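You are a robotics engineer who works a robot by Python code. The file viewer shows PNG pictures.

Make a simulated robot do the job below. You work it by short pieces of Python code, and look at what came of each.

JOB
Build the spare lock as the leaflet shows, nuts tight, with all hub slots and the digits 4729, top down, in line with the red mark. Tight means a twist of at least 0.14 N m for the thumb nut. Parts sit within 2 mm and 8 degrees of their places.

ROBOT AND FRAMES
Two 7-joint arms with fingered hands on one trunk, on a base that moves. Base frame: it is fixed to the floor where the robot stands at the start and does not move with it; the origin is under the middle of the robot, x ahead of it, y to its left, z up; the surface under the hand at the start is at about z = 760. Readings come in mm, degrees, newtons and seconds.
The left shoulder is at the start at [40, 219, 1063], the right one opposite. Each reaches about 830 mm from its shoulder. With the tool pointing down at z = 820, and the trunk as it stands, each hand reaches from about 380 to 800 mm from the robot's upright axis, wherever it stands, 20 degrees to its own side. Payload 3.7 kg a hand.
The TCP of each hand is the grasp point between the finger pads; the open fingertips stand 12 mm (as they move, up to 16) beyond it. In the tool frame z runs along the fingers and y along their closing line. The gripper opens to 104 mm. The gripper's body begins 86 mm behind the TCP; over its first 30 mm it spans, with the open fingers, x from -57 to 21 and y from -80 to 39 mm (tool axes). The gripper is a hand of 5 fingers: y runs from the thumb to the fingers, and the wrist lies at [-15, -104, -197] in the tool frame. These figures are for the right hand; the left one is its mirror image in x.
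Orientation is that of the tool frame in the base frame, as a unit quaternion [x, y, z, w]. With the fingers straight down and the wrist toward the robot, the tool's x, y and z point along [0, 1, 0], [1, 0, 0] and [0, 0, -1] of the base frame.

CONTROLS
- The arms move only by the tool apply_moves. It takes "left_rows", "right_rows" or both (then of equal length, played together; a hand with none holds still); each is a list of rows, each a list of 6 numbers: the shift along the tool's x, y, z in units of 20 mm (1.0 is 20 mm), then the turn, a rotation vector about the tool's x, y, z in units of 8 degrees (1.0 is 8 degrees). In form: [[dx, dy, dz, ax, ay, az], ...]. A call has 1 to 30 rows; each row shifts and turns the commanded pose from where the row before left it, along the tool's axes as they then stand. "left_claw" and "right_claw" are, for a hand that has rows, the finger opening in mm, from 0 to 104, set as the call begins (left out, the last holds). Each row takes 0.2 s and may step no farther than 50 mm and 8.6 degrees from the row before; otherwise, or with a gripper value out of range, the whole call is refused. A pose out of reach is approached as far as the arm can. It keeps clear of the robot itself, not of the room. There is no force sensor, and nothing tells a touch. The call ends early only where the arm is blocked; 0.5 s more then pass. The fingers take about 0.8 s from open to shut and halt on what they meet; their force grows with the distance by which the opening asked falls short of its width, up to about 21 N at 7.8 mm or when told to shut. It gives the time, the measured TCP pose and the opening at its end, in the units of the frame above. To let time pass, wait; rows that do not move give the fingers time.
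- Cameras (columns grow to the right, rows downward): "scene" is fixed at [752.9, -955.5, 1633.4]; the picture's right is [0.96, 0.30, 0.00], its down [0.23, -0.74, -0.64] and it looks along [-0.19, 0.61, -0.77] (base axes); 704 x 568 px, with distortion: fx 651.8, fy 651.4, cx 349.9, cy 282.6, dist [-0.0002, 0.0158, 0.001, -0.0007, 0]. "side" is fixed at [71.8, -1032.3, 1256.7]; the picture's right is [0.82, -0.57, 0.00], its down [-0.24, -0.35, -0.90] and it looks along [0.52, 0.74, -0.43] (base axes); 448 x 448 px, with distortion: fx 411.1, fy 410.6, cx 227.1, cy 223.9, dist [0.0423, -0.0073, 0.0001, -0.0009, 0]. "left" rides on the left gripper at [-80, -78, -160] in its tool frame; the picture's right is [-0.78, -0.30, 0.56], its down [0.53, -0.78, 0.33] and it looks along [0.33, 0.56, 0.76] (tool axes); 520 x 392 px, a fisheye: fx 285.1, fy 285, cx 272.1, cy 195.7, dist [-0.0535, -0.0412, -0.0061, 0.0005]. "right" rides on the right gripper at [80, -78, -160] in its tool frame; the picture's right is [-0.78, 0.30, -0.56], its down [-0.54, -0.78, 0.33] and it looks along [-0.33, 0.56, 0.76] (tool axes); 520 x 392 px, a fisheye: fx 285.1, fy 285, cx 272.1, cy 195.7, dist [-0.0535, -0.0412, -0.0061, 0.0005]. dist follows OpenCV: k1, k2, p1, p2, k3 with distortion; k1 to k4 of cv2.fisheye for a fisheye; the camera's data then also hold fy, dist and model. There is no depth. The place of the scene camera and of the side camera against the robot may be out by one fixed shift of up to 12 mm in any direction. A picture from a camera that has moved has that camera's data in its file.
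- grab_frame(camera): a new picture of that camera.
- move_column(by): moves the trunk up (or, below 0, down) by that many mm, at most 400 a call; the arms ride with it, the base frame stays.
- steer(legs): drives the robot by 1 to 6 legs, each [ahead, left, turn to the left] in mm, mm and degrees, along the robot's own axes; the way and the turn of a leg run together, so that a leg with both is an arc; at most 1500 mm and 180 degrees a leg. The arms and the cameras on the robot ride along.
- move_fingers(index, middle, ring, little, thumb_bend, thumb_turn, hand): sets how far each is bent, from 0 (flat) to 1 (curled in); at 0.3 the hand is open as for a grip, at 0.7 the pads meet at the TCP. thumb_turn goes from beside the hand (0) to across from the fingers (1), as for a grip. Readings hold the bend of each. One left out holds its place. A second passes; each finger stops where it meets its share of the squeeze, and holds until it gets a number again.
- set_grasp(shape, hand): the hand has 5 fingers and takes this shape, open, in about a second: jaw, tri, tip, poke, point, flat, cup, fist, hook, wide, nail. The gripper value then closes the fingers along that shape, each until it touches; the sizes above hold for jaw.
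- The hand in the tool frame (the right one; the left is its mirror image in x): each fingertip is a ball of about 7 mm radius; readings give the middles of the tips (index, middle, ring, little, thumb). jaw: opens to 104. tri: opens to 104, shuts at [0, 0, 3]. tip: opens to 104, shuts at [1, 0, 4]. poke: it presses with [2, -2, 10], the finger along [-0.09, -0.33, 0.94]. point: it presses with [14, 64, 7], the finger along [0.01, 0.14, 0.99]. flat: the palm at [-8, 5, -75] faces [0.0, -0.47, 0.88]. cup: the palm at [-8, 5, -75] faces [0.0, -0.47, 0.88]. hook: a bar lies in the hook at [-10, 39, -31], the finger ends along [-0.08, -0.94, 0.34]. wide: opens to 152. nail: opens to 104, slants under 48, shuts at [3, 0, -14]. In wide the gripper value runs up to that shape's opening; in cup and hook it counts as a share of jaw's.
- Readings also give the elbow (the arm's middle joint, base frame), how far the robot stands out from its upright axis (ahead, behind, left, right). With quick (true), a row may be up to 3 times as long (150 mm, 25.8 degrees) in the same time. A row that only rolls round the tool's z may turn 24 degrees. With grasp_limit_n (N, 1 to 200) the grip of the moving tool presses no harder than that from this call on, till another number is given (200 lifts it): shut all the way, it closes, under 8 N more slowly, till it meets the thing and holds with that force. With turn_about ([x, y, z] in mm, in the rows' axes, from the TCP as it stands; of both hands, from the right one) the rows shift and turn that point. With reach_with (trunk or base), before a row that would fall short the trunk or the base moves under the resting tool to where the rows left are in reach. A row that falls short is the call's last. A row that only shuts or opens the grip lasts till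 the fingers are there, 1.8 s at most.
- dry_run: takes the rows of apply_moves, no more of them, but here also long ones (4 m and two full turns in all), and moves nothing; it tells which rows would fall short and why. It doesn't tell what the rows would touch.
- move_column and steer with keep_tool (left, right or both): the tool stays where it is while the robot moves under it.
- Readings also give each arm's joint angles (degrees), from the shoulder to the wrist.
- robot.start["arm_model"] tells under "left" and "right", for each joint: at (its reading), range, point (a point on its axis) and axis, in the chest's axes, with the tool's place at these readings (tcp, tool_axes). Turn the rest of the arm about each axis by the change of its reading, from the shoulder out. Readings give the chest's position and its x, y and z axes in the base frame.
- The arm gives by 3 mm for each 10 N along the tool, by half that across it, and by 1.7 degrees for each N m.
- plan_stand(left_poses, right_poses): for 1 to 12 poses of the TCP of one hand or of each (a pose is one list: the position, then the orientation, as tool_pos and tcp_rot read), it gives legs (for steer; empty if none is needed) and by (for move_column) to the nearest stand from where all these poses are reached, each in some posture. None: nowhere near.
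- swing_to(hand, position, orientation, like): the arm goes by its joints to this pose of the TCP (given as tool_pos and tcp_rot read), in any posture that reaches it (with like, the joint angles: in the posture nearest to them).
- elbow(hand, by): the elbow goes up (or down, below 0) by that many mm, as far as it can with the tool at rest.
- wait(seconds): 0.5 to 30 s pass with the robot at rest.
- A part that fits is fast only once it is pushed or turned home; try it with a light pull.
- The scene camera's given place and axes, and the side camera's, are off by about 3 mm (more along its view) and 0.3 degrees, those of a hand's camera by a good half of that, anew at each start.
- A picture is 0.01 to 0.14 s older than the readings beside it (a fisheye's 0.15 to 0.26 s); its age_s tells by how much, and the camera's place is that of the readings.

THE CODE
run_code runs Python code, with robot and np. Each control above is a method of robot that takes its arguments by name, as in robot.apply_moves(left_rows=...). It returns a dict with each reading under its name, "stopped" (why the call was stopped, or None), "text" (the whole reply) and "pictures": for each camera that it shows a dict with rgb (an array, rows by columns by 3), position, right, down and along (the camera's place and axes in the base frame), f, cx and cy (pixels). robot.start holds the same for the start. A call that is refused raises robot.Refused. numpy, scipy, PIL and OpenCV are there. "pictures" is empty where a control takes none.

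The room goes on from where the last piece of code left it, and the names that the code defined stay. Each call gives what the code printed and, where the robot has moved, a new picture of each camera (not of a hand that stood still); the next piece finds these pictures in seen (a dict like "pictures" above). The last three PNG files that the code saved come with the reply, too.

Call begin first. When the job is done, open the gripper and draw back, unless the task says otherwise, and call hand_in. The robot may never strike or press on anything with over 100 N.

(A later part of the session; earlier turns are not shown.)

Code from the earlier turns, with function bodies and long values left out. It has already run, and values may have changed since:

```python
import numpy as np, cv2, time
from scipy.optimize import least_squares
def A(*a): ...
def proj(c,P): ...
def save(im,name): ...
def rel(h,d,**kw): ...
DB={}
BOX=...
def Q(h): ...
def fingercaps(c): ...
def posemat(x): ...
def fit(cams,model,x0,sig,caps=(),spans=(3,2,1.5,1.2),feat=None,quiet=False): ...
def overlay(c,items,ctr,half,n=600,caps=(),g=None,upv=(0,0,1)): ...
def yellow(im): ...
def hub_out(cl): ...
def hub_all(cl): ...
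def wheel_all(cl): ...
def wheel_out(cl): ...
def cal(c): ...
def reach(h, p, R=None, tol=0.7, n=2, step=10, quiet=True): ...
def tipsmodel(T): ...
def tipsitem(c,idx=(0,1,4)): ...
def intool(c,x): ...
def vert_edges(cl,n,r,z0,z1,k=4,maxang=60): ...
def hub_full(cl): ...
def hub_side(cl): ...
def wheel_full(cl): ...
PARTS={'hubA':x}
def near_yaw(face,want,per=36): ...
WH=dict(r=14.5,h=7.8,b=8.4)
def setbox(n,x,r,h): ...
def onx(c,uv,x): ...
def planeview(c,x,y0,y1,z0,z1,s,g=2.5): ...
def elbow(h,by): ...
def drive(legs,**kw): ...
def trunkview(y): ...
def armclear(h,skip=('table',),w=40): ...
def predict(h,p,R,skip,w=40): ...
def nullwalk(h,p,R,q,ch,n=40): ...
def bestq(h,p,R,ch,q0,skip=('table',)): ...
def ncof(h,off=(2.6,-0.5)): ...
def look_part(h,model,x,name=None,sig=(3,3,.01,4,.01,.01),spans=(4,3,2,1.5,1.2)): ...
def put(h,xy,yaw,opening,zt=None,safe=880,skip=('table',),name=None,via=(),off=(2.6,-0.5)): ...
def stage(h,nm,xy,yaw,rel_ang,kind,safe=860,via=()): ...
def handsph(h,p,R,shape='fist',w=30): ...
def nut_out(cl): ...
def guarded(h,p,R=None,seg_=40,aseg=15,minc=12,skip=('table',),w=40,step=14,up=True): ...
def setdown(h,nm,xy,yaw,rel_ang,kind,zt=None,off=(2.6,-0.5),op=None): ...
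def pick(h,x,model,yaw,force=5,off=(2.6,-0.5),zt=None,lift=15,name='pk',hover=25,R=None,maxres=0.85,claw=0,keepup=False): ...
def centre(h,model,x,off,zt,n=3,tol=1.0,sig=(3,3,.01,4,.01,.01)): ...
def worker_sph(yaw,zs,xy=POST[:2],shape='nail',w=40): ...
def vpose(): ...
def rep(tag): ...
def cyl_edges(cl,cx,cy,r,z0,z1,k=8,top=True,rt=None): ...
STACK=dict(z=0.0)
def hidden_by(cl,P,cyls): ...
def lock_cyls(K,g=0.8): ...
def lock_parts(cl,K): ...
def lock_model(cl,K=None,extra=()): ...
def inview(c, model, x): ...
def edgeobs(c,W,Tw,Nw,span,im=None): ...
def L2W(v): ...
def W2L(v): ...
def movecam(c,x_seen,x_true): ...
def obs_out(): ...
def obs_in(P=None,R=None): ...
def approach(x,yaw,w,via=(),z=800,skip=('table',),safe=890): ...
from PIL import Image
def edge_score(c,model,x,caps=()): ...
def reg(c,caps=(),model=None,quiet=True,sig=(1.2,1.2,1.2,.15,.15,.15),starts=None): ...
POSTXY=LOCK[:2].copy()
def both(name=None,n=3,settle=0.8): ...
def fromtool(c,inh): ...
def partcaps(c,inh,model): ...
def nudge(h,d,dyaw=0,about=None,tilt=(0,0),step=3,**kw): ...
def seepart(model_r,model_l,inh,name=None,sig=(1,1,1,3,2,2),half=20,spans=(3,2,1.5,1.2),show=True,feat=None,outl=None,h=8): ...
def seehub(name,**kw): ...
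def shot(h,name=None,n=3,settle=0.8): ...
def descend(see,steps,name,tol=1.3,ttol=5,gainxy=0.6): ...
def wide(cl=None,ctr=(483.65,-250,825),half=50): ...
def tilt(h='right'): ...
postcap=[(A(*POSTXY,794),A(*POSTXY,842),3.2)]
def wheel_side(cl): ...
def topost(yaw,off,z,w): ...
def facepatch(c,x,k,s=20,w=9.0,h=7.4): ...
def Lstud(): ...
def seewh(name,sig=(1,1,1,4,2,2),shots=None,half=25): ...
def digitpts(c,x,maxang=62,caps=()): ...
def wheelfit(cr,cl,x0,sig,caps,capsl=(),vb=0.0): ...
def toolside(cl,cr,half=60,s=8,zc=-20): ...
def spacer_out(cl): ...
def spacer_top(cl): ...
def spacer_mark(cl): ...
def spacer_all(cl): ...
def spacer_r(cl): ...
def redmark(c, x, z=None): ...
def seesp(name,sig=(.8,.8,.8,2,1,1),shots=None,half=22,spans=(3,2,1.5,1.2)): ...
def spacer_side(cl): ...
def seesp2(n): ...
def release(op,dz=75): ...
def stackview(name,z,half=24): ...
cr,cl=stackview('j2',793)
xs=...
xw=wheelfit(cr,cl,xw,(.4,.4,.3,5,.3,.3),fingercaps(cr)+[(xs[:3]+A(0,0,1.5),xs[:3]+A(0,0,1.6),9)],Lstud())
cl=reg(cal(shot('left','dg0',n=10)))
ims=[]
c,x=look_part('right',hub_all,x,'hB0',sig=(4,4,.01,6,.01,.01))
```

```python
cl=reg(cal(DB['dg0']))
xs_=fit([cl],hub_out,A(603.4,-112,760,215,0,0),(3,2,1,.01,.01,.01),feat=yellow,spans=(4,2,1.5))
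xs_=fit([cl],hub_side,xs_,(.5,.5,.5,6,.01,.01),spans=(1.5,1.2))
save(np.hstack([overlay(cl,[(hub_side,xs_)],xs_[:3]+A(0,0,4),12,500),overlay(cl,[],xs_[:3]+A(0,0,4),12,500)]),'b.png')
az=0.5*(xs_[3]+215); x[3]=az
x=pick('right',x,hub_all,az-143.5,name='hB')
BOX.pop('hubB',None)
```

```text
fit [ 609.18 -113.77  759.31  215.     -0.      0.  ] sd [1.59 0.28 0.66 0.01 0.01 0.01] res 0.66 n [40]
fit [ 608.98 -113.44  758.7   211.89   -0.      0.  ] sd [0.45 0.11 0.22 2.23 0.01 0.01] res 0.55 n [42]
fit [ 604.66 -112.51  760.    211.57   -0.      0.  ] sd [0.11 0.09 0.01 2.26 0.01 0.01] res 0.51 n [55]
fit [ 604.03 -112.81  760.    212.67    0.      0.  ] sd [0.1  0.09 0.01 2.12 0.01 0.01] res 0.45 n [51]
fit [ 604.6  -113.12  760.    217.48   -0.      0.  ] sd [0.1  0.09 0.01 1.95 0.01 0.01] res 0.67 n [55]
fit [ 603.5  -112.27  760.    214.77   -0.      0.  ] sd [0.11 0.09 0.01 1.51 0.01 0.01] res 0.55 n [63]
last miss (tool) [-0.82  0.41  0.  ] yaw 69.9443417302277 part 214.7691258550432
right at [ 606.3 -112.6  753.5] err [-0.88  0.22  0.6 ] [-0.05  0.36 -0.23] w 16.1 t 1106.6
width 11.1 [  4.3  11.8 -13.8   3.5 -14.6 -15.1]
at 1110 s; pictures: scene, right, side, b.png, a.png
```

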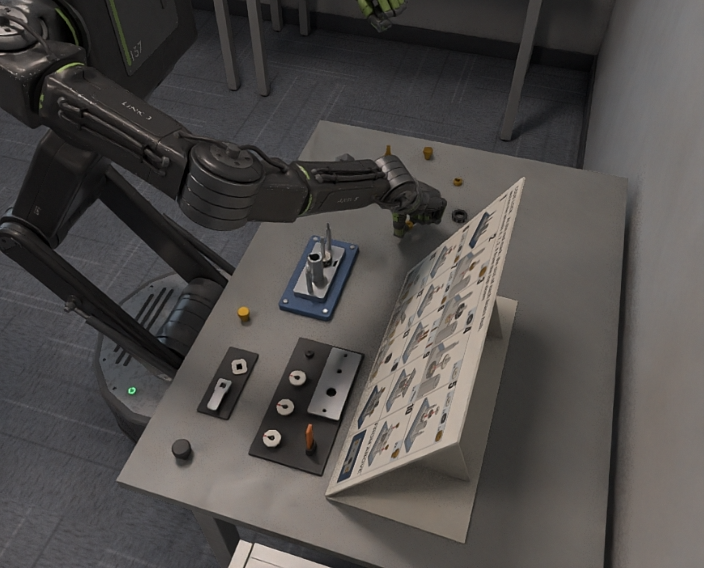

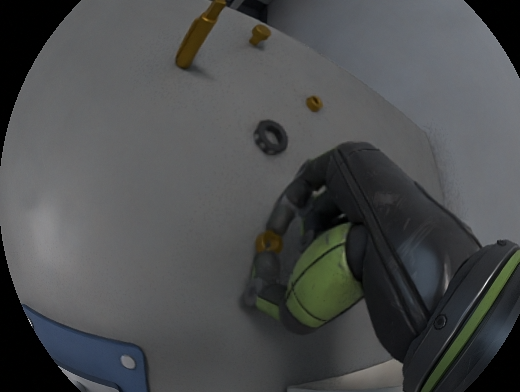

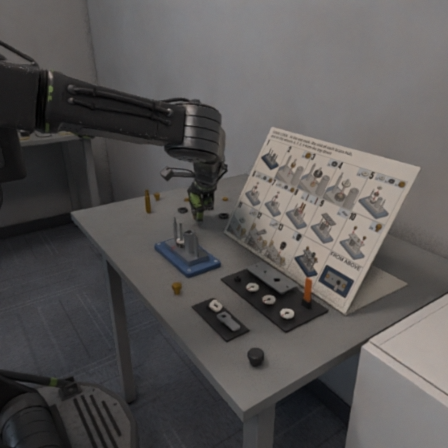

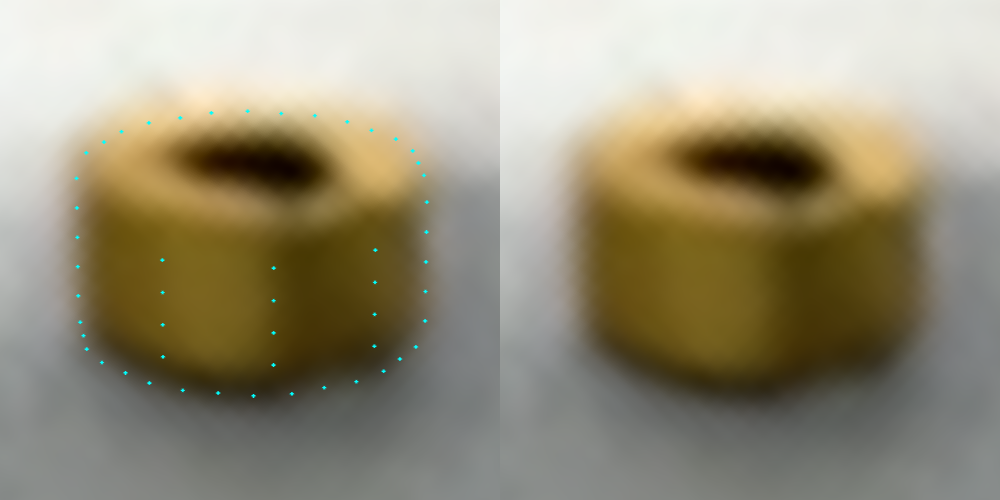

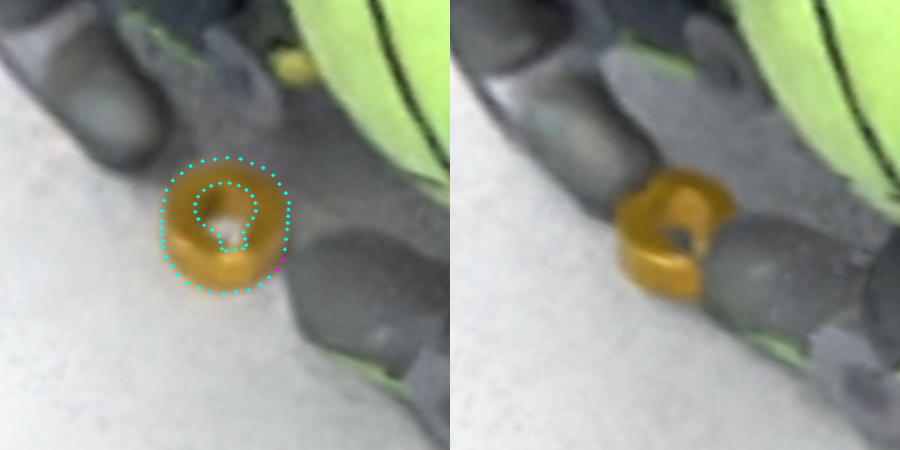

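```python
def img(): return np.array(Image.open('a.png').convert('RGB'))
topost(36.5,(3.0,-1.8,-7.0),853,12)
obs_in()
inh=(A(3.0,-1.8,-7.0),A(143.5,0,0))
x,it=seehub('k0',sig=(1.2,1.2,1.2,3,3,3)); a1=img()
def aim(x,z,dyaw=0,g=0.9,tgt=None):
    d=g*((POSTXY if tgt is None else A(tgt))-x[:2]); nudge('right',[*d,z-x[2]],dyaw,about=inh[0],step=2.5)
inh=(0.5*(it[0]+inh[0]),A(143.5,0,0))
aim(x,846.3)
x,it=seehub('k1'); save(np.vstack([a1,img()]),'a.png')
```

```text
clear 47 lock, gap 312; every row is in reach
right at [ 486.1 -247.5  884.3] err [-0.78  0.84 -0.7 ] [-0.2   0.36 -0.09] w 11.2 t 1113.4
regR [-0.48 -0.41  0.51] regL [-0.88  1.05 -1.15] meas [ 486.4 -250.9  845.9] cmd [ 486.92 -248.4   845.46] w 11.2
part rel post [ -0.11  -2.81 853.81] az 177.3 tilt [-2.34  0.46] res 0.56 | in tool [ 2.2  -2.52 -7.84] [140.82   1.27  -1.64]
regR [ 0.36 -1.05 -0.94] regL [-1.2   1.29 -1.06] meas [ 486.2 -247.   837.5] cmd [ 487.02 -245.87  837.94] w 11.2
part rel post [ -0.22   1.98 844.89] az 180.7 tilt [-1.82  1.26] res 0.51 | in tool [ 2.37 -1.63 -6.11] [144.22   1.54  -0.75]
at 1125 s; pictures: scene, right, left, side, a.png
```

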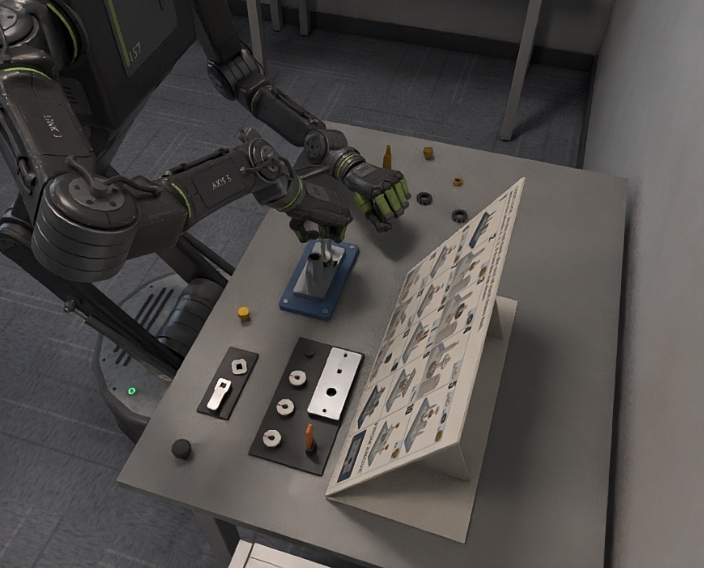

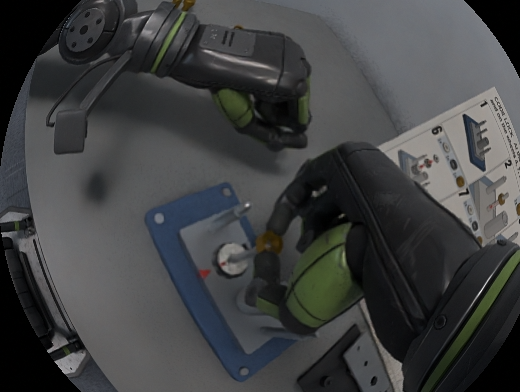

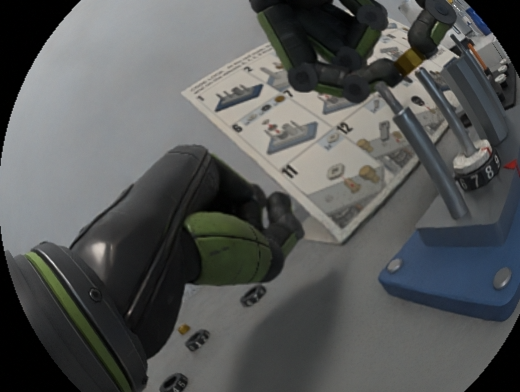

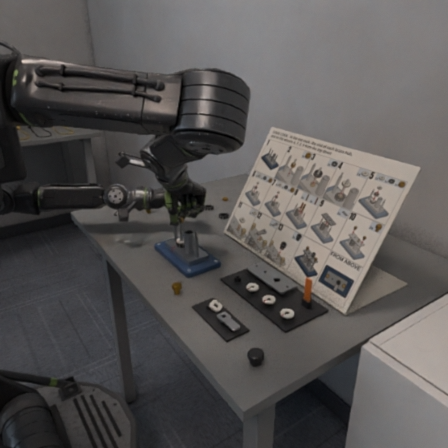

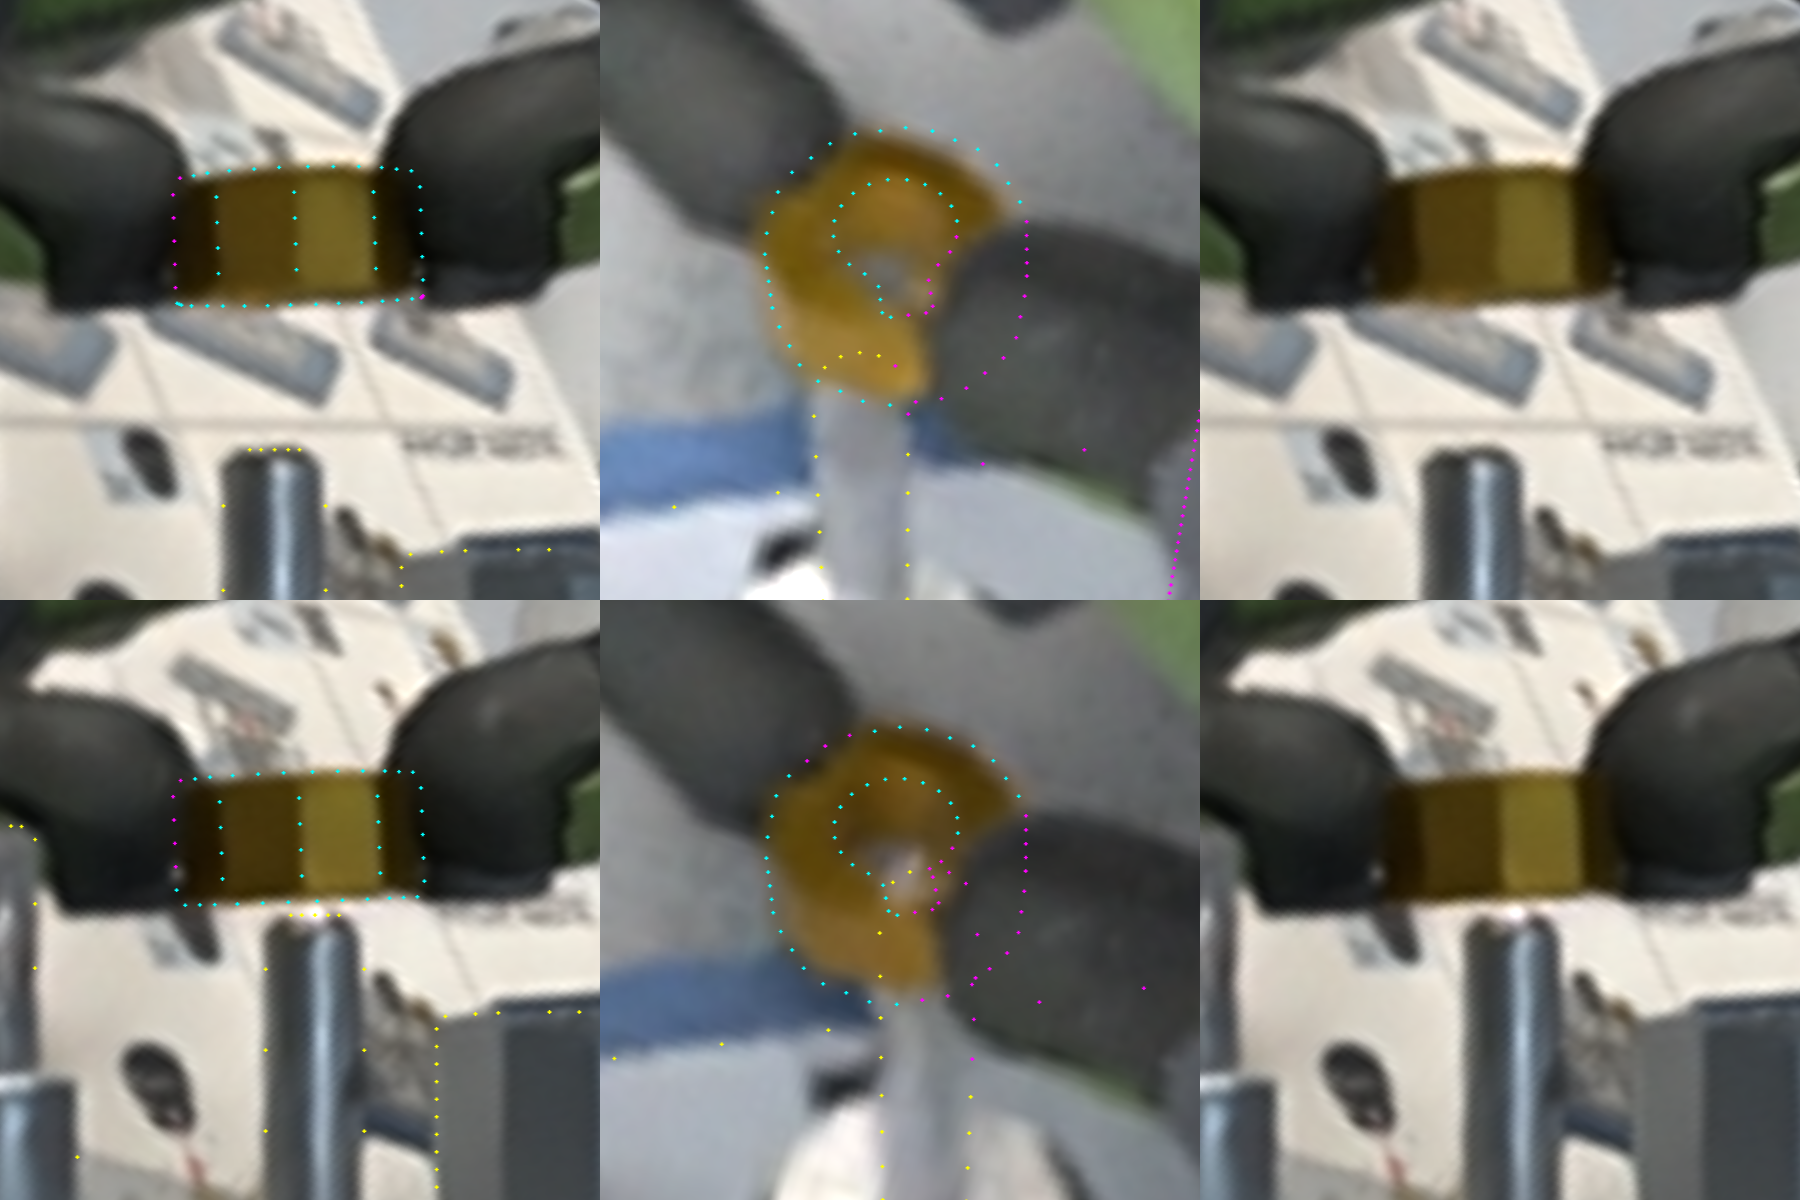

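```python
inh=(A(2.4,-1.9,-6.8),A(143.5,1,-1))
nudge('right',[0.2,-1.7,0.6],about=inh[0])
x,it=seehub('k2')
```

```text
regR [-0.26 -0.45 -0.07] regL [-1.06  1.11 -1.22] meas [ 485.8 -248.5  837.7] cmd [ 487.22 -247.57  838.54] w 11.2
part rel post [ -1.15  -0.01 844.97] az 177.0 tilt [-1.26  1.72] res 0.54 | in tool [ 2.71 -2.53 -7.01] [140.51   1.52  -0.05]
at 1127 s; pictures: scene, side, a.png
```

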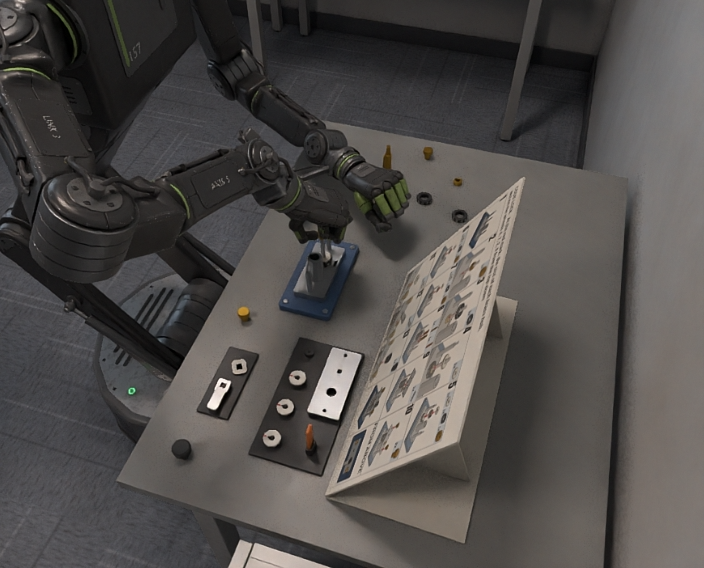

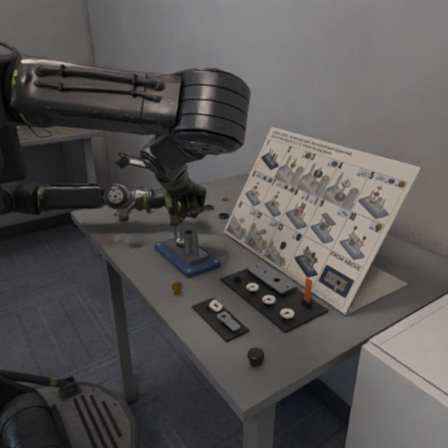

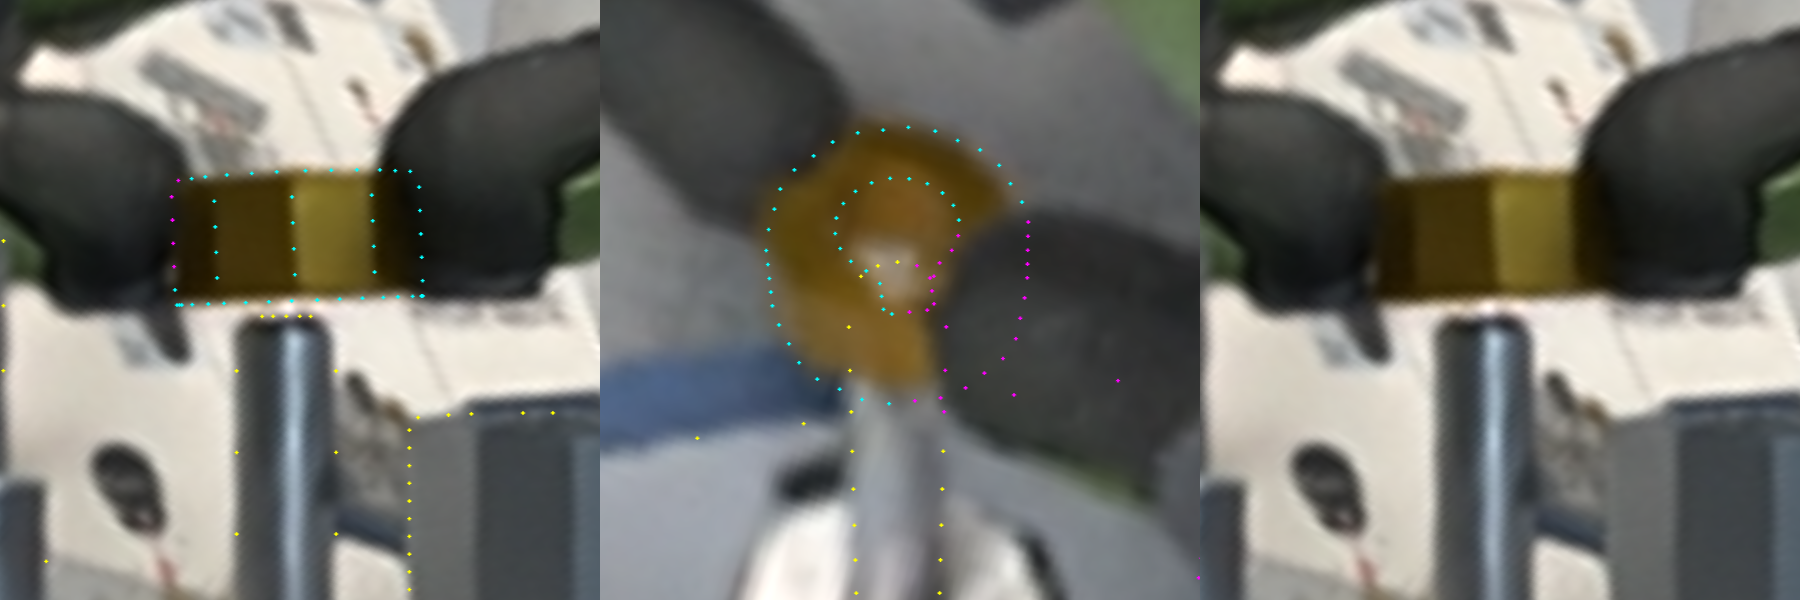

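```python
nudge('right',[0.9,-0.3,-0.8],1.0,about=inh[0])
x,it=descend(seehub,[4,4,4.5,6],'k3',tol=1.8)
```

```text
regR [-0.55  0.3  -0.28] regL [-1.07  1.24 -1.14] meas [ 486.2 -246.1  835.3] cmd [ 488.13 -247.82  833.74] w 11.6
part rel post [  0.48   0.61 841.88] az 182.2 tilt [-3.24  2.16] res 0.52 | in tool [ 2.08 -1.55 -6.5 ] [144.87   3.54  -1.5 ]
regR [ 0.18  0.66 -0.06] regL [-1.    1.44 -0.93] meas [ 487.8 -247.6  830.4] cmd [ 488.13 -247.82  829.74] w 11.5
part rel post [  0.14  -0.64 837.97] az 177.2 tilt [-1.42  0.89] res 0.56 | in tool [ 2.58 -2.88 -7.43] [139.89   1.52  -0.78]
regR [-0.28 -0.55 -0.29] regL [-0.79  1.25 -1.18] meas [ 486.7 -248.8  825. ] cmd [ 488.13 -247.82  825.24] w 11.5
part rel post [ -0.15   0.05 832.78] az 177.9 tilt [-0.97  0.98] res 0.49 | in tool [ 2.37 -2.61 -7.39] [140.54   1.13  -0.24]
regR [ 0.62 -0.31 -0.09] regL [-1.31  1.02 -1.02] meas [ 487.6 -248.3  820.5] cmd [ 488.13 -247.82  819.24] w 11.4
part rel post [  0.68   0.01 827.6 ] az 184.0 tilt [0.08 2.29] res 0.55 | in tool [ 2.53 -1.96 -7.12] [146.7    1.54   1.29]
at 1137 s; pictures: scene, right, side, a.png
```

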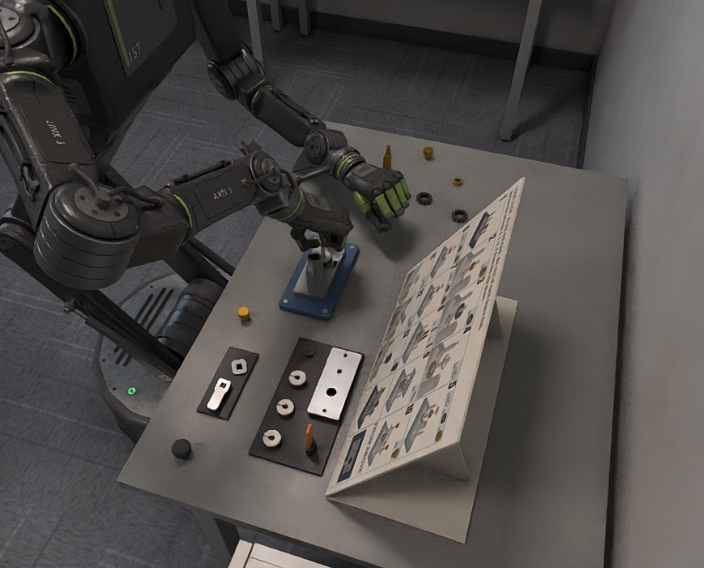

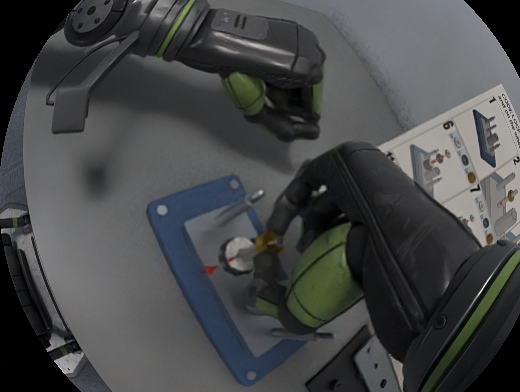

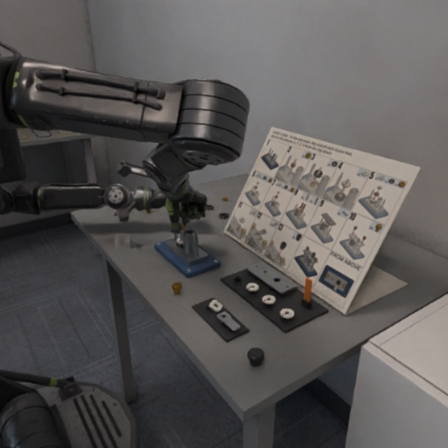

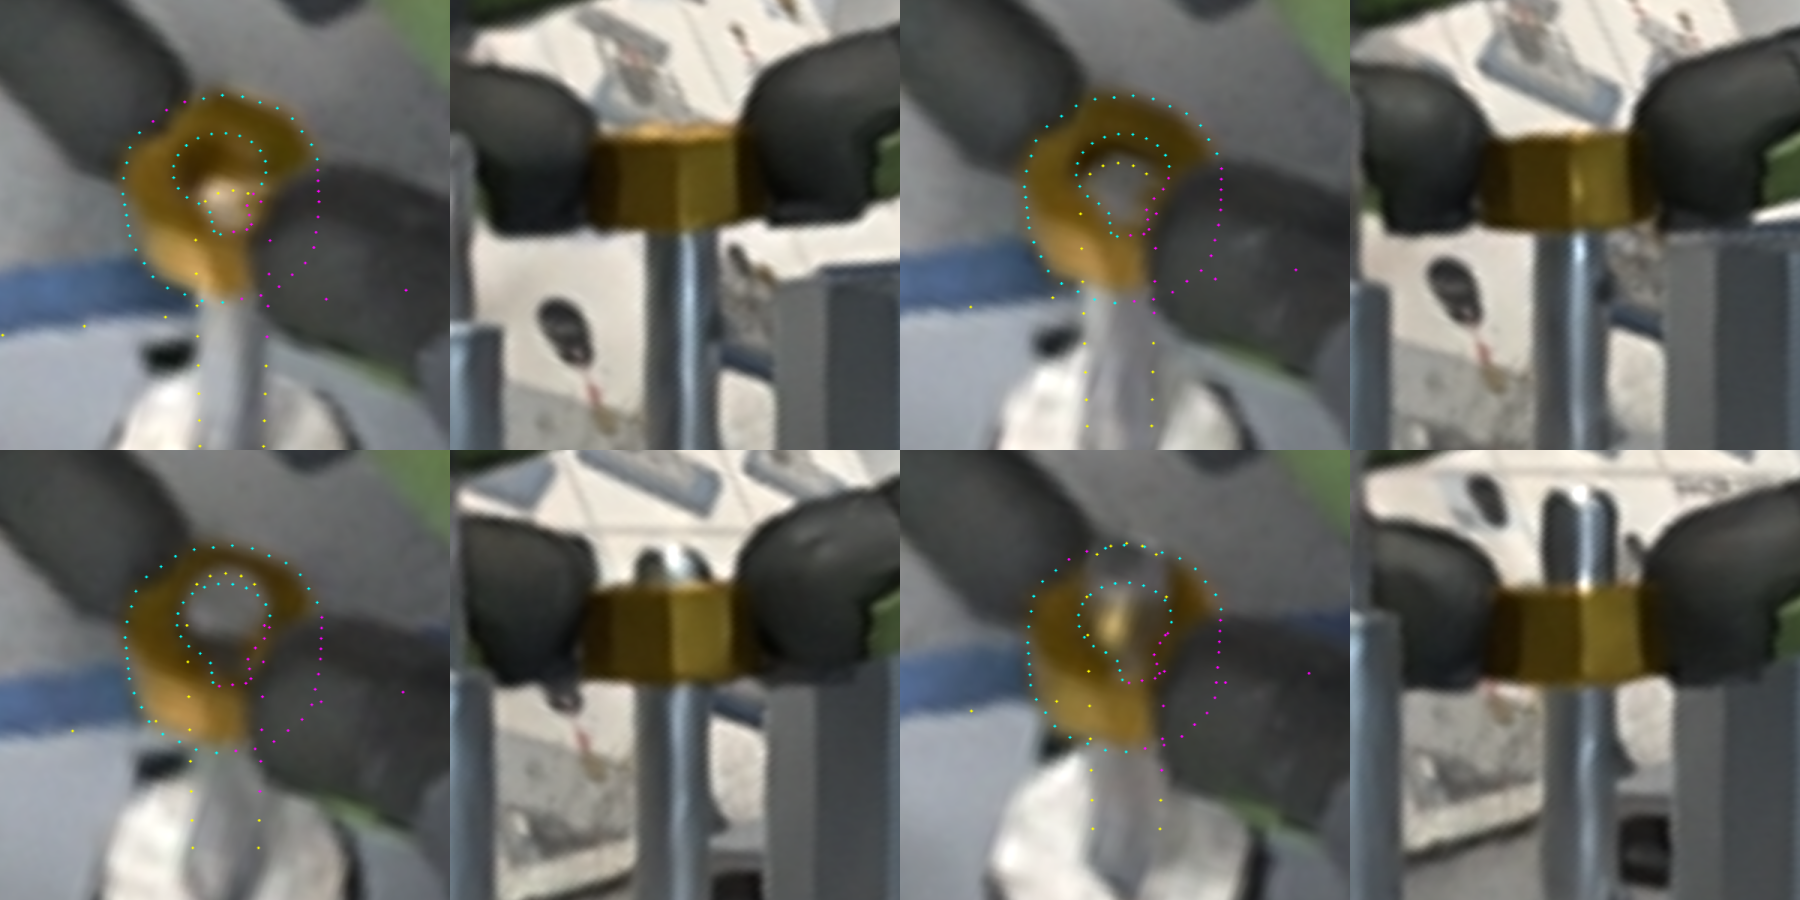

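```python
inh=(A(2.4,-2.1,-7.1),A(143,1.2,0))
x,it=descend(seehub,[6,6,6,6],'k4',tol=1.8); a1=img()
if abs(it[0][2]+7.1)<1.8:
    x,it=descend(seehub,[x[2]-798.6],'k5',tol=1.8)
    b=img(); save(np.vstack([a1,np.hstack([b,b*0])]),'a.png')
```

```text
regR [ 0.75 -0.07 -1.34] regL [-1.37  1.07 -0.93] meas [ 487.7 -248.2  813.2] cmd [ 488.13 -247.82  813.24] w 11.2
part rel post [  0.47  -0.39 822.18] az 182.7 tilt [0.64 3.82] res 0.59 | in tool [ 2.37 -2.14 -6.82] [145.36   2.36   2.67]
regR [ 0.33 -0.25 -1.12] regL [-1.28  1.08 -0.98] meas [ 487.5 -248.6  806.5] cmd [ 488.13 -247.82  807.24] w 11.2
part rel post [  0.37  -0.23 815.79] az 181.5 tilt [0.38 2.12] res 0.47 | in tool [ 2.63 -2.24 -7.55] [144.21   1.21   1.52]
regR [ 0.48 -0.23 -1.03] regL [-1.39  1.03 -1.  ] meas [ 486.6 -247.9  800.9] cmd [ 488.13 -247.82  801.24] w 11.1
part rel post [  0.03   0.27 809.53] az 181.2 tilt [1.18 1.92] res 0.48 | in tool [ 2.8  -2.28 -7.2 ] [143.85   0.65   1.97]
regR [ 0.27 -0.92 -1.09] regL [-1.41  1.03 -0.98] meas [ 486.2 -248.5  795.3] cmd [ 488.13 -247.82  795.24] w 11.2
part rel post [ -0.51  -0.06 805.45] az 177.9 tilt [-2.6   2.72] res 0.48 | in tool [ 2.47 -2.26 -8.22] [140.54   3.56  -0.54]
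regR [0.84 0.61 1.22] regL [-1.33  1.02 -1.02] meas [ 487.9 -246.4  791.1] cmd [ 488.13 -247.82  788.4 ] w 11.1
part rel post [  0.58   0.06 797.61] az 183.7 tilt [-2.07  0.6 ] res 0.53 | in tool [ 2.16 -2.29 -7.98] [146.31   1.63  -1.21]
at 1149 s; pictures: scene, right, side, a.png
```

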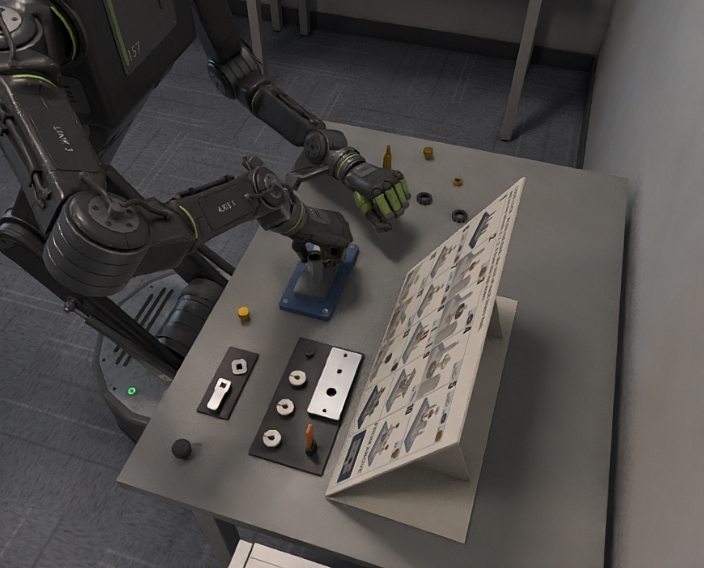

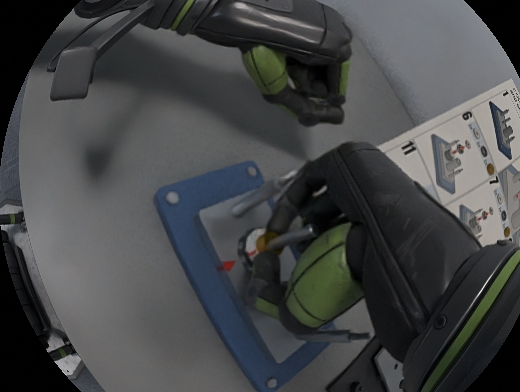

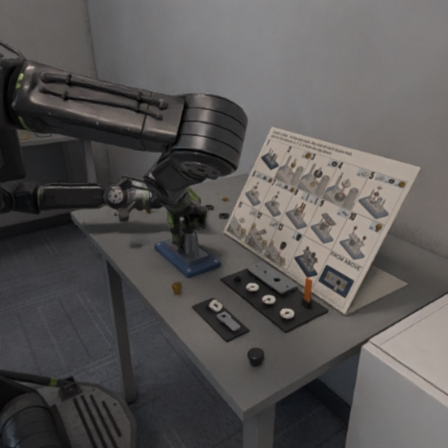

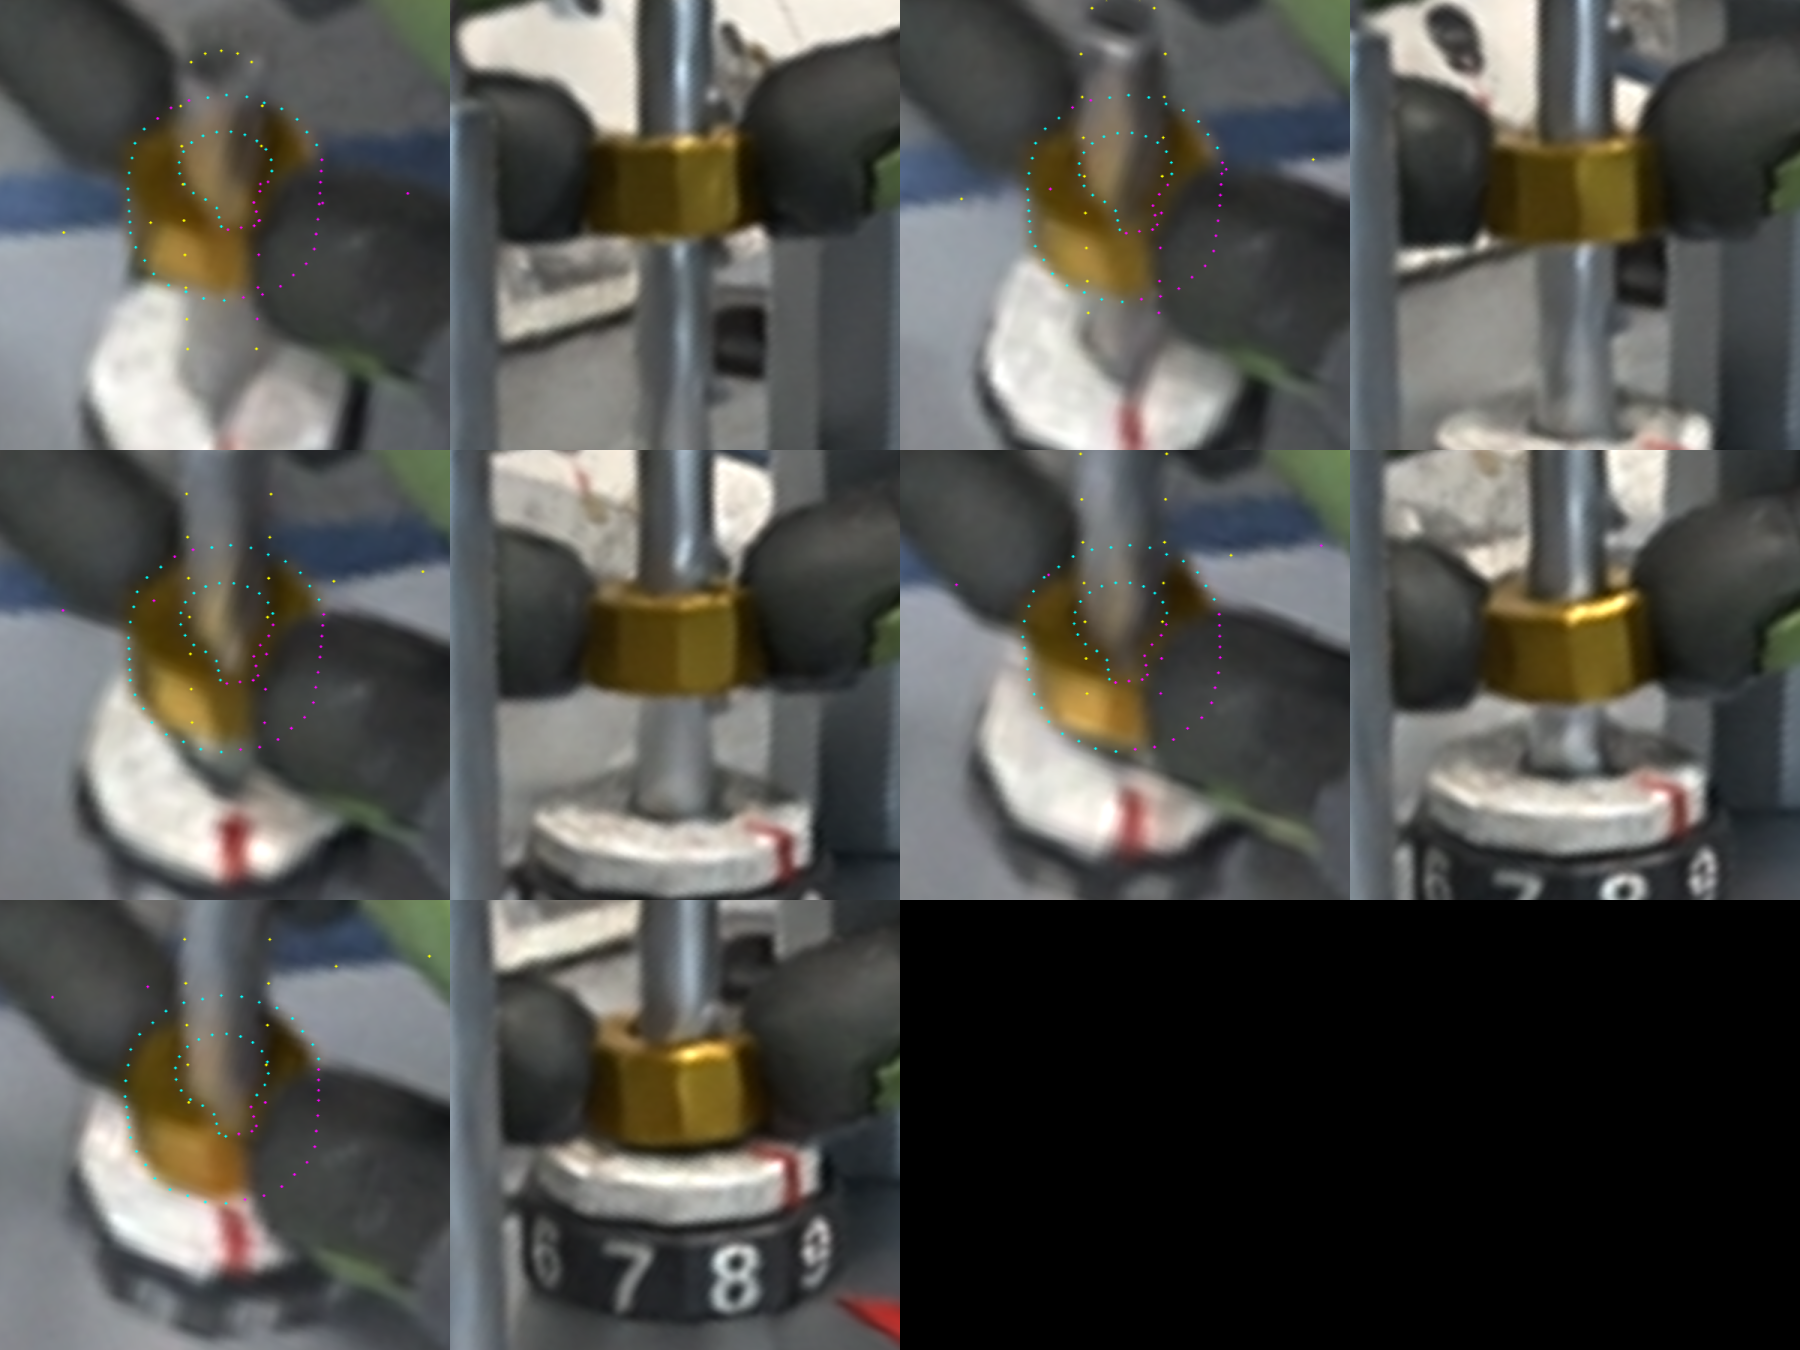

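```python
def checkhub(name,z):
    cr,cl=stackview(name,z)
    x=fit([cr,cl],hub_out,A(*POSTXY,z,181,0,0),(.6,.6,.6,.5,.01,.01),caps=fingercaps(cr),feat=yellow,quiet=True)
    x=fit([cr,cl],lambda c_:(hub_all if c_[2]>100 else hub_side)(c_),x,(.4,.4,.3,6,.01,.01),caps=fingercaps(cr),spans=(2,1.5,1.2))
    save(np.hstack([overlay(cl,[(hub_side,x)],x[:3],22,600,cl['caps']),overlay(cr,[(hub_all,x)],x[:3]+A(0,0,4),22,600,cr['caps']),overlay(cl,[],x[:3],22,600)]),'a.png'); return x,cr,cl
def wheelaz(cl,z,az=180):
    # azimuth of a seated wheel from its digits in the side view
    x=A(*POSTXY,z,az,0,0)
    for i in range(2):
        D,_=digitpts(cl,x,caps=Lstud())
        def f(y):
            p,R=posemat(A(*y[:4],0,0)); r=[(y-A(*POSTXY,z,az))/A(.4,.4,.6,10)]
            for k,uv,u,v,ang in D:
                a=np.radians(36*k); r.append((proj(cl,(p+R@A(np.cos(a)*WH['r'],np.sin(a)*WH['r'],WH['h']/2))[None])[0]-uv)/0.15)
            return np.concatenate(r)
        x[:4]=least_squares(f,x[:4]).x
    print('wheel at',x[:3]-A(*POSTXY,0),'az %.1f'%x[3],'from',len(D),'digits'); return x
rel('right',[0,0,1.0],quiet=True)
release(21,65)
xh,cr,cl=checkhub('j3',797); wheelaz(cl,785)
```

```text
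fit [ 484.44 -247.17  797.15  180.2    -0.      0.  ] sd [0.1  0.11 0.09 1.5  0.01 0.01] res 0.50 n [40, 34]
wheel at [ -0.06  -0.05 785.31] az 179.5 from 4 digits
at 1156 s; pictures: scene, right, side, a.png
```

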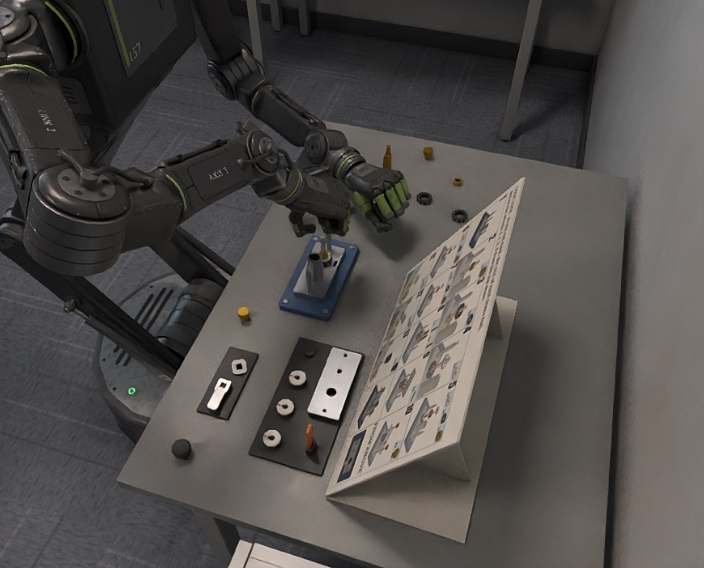

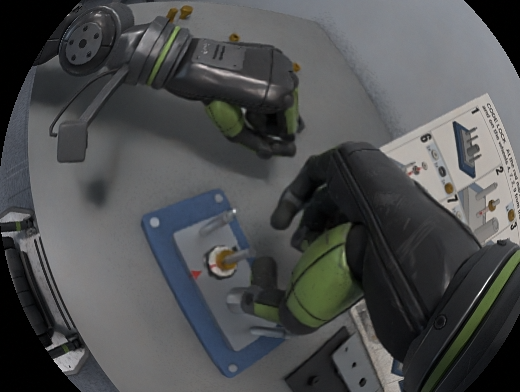

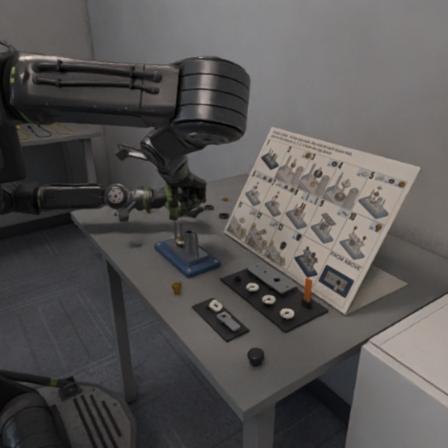

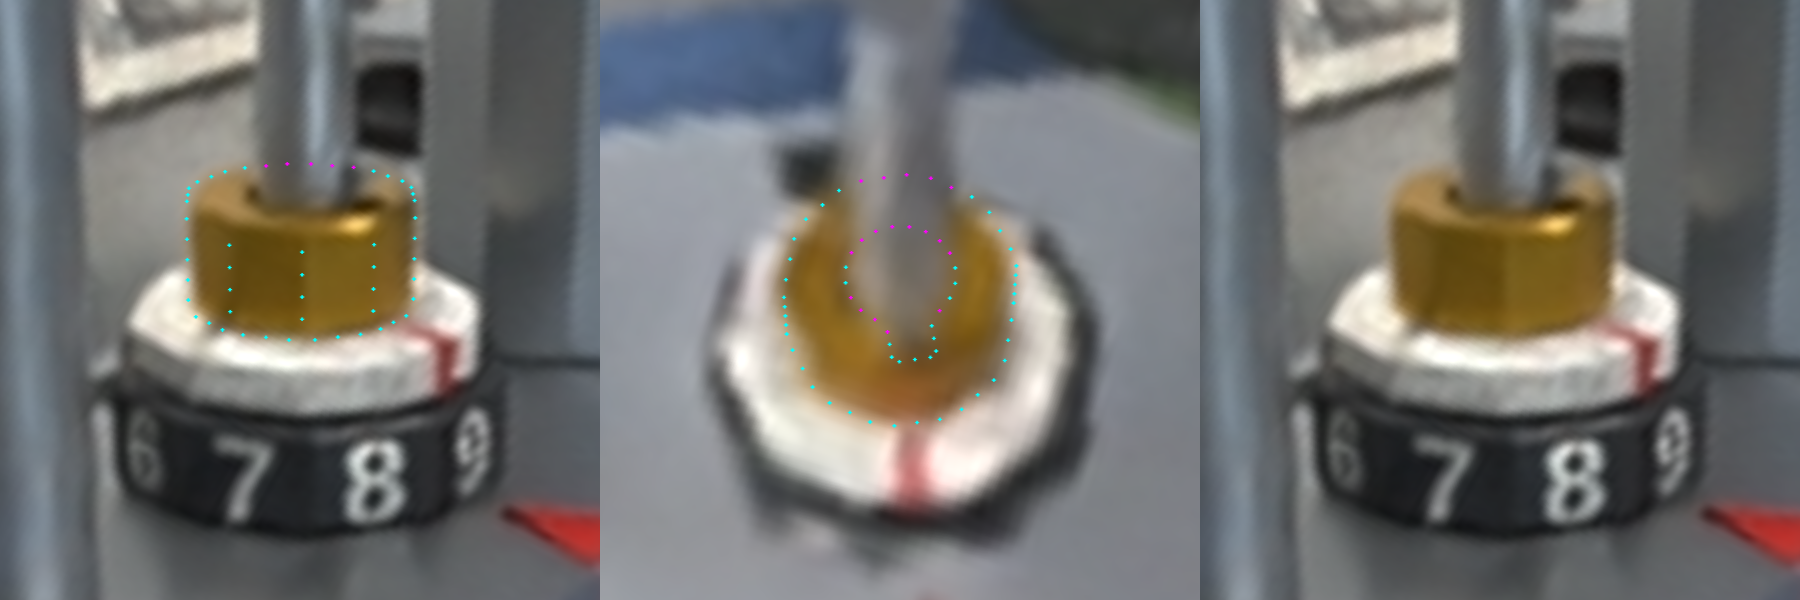

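```python
STACK['z']=20.0
rel('right',[0,0,35],quiet=True)
obs_out()
x=PARTS['whC'].copy(); x[3]=221.5
approach(x,78,40,z=800,safe=890)
print(Q('right'),armclear('right',('table',),40))
c,x=look_part('right',wheel_all,x,'wC0',sig=(4,4,.01,3,.01,.01))
x=pick('right',x,wheel_all,0.5*(x[3]+221.5)-143.5,name='wC',off=(3.0,-1.0))
BOX.pop('whC',None)
```

```text
Traceback (most recent call last):
  File "code149", line 6, in <module>
    approach(x,78,40,z=800,safe=890)
    ~~~~~~~~^^^^^^^^^^^^^^^^^^^^^^^^
  File "code96", line 23, in approach
    spath('right',[(A(*cmd['right'][0][:2],max(safe,cmd['right'][0][2])),None)]+list(via)+[(A(x[0],x[1],safe),down(yaw)),(A(x[0],x[1],z),None)],w=w,skip=skip)
    ~~~~~^^^^^^^^^^^^^^^^^^^^^^^^^^^^^^^^^^^^^^^^^^^^^^^^^^^^^^^^^^^^^^^^^^^^^^^^^^^^^^^^^^^^^^^^^^^^^^^^^^^^^^^^^^^^^^^^^^^^^^^^^^^^^^^^^^^^^^^^^^^^^^^^^^^^^
  File "code32", line 5, in spath
    if 'every row' not in t or cl_<minc or gp<ming: raise RuntimeError('path refused: '+t)
                                                    ^^^^^^^^^^^^^^^^^^^^^^^^^^^^^^^^^^^^^^
RuntimeError: path refused: clear 39 leaf, gap 294; right hand would fall short: row 8, 9 (row 8: the arm is stretched; short by 6.0 mm and 0.0 degrees; the last pose is in reach with the trunk moved by -50.0 mm; with reach_with the robot looks for a place from which the rows are in reach)
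at 1162 s; pictures: scene, right, left, side
```

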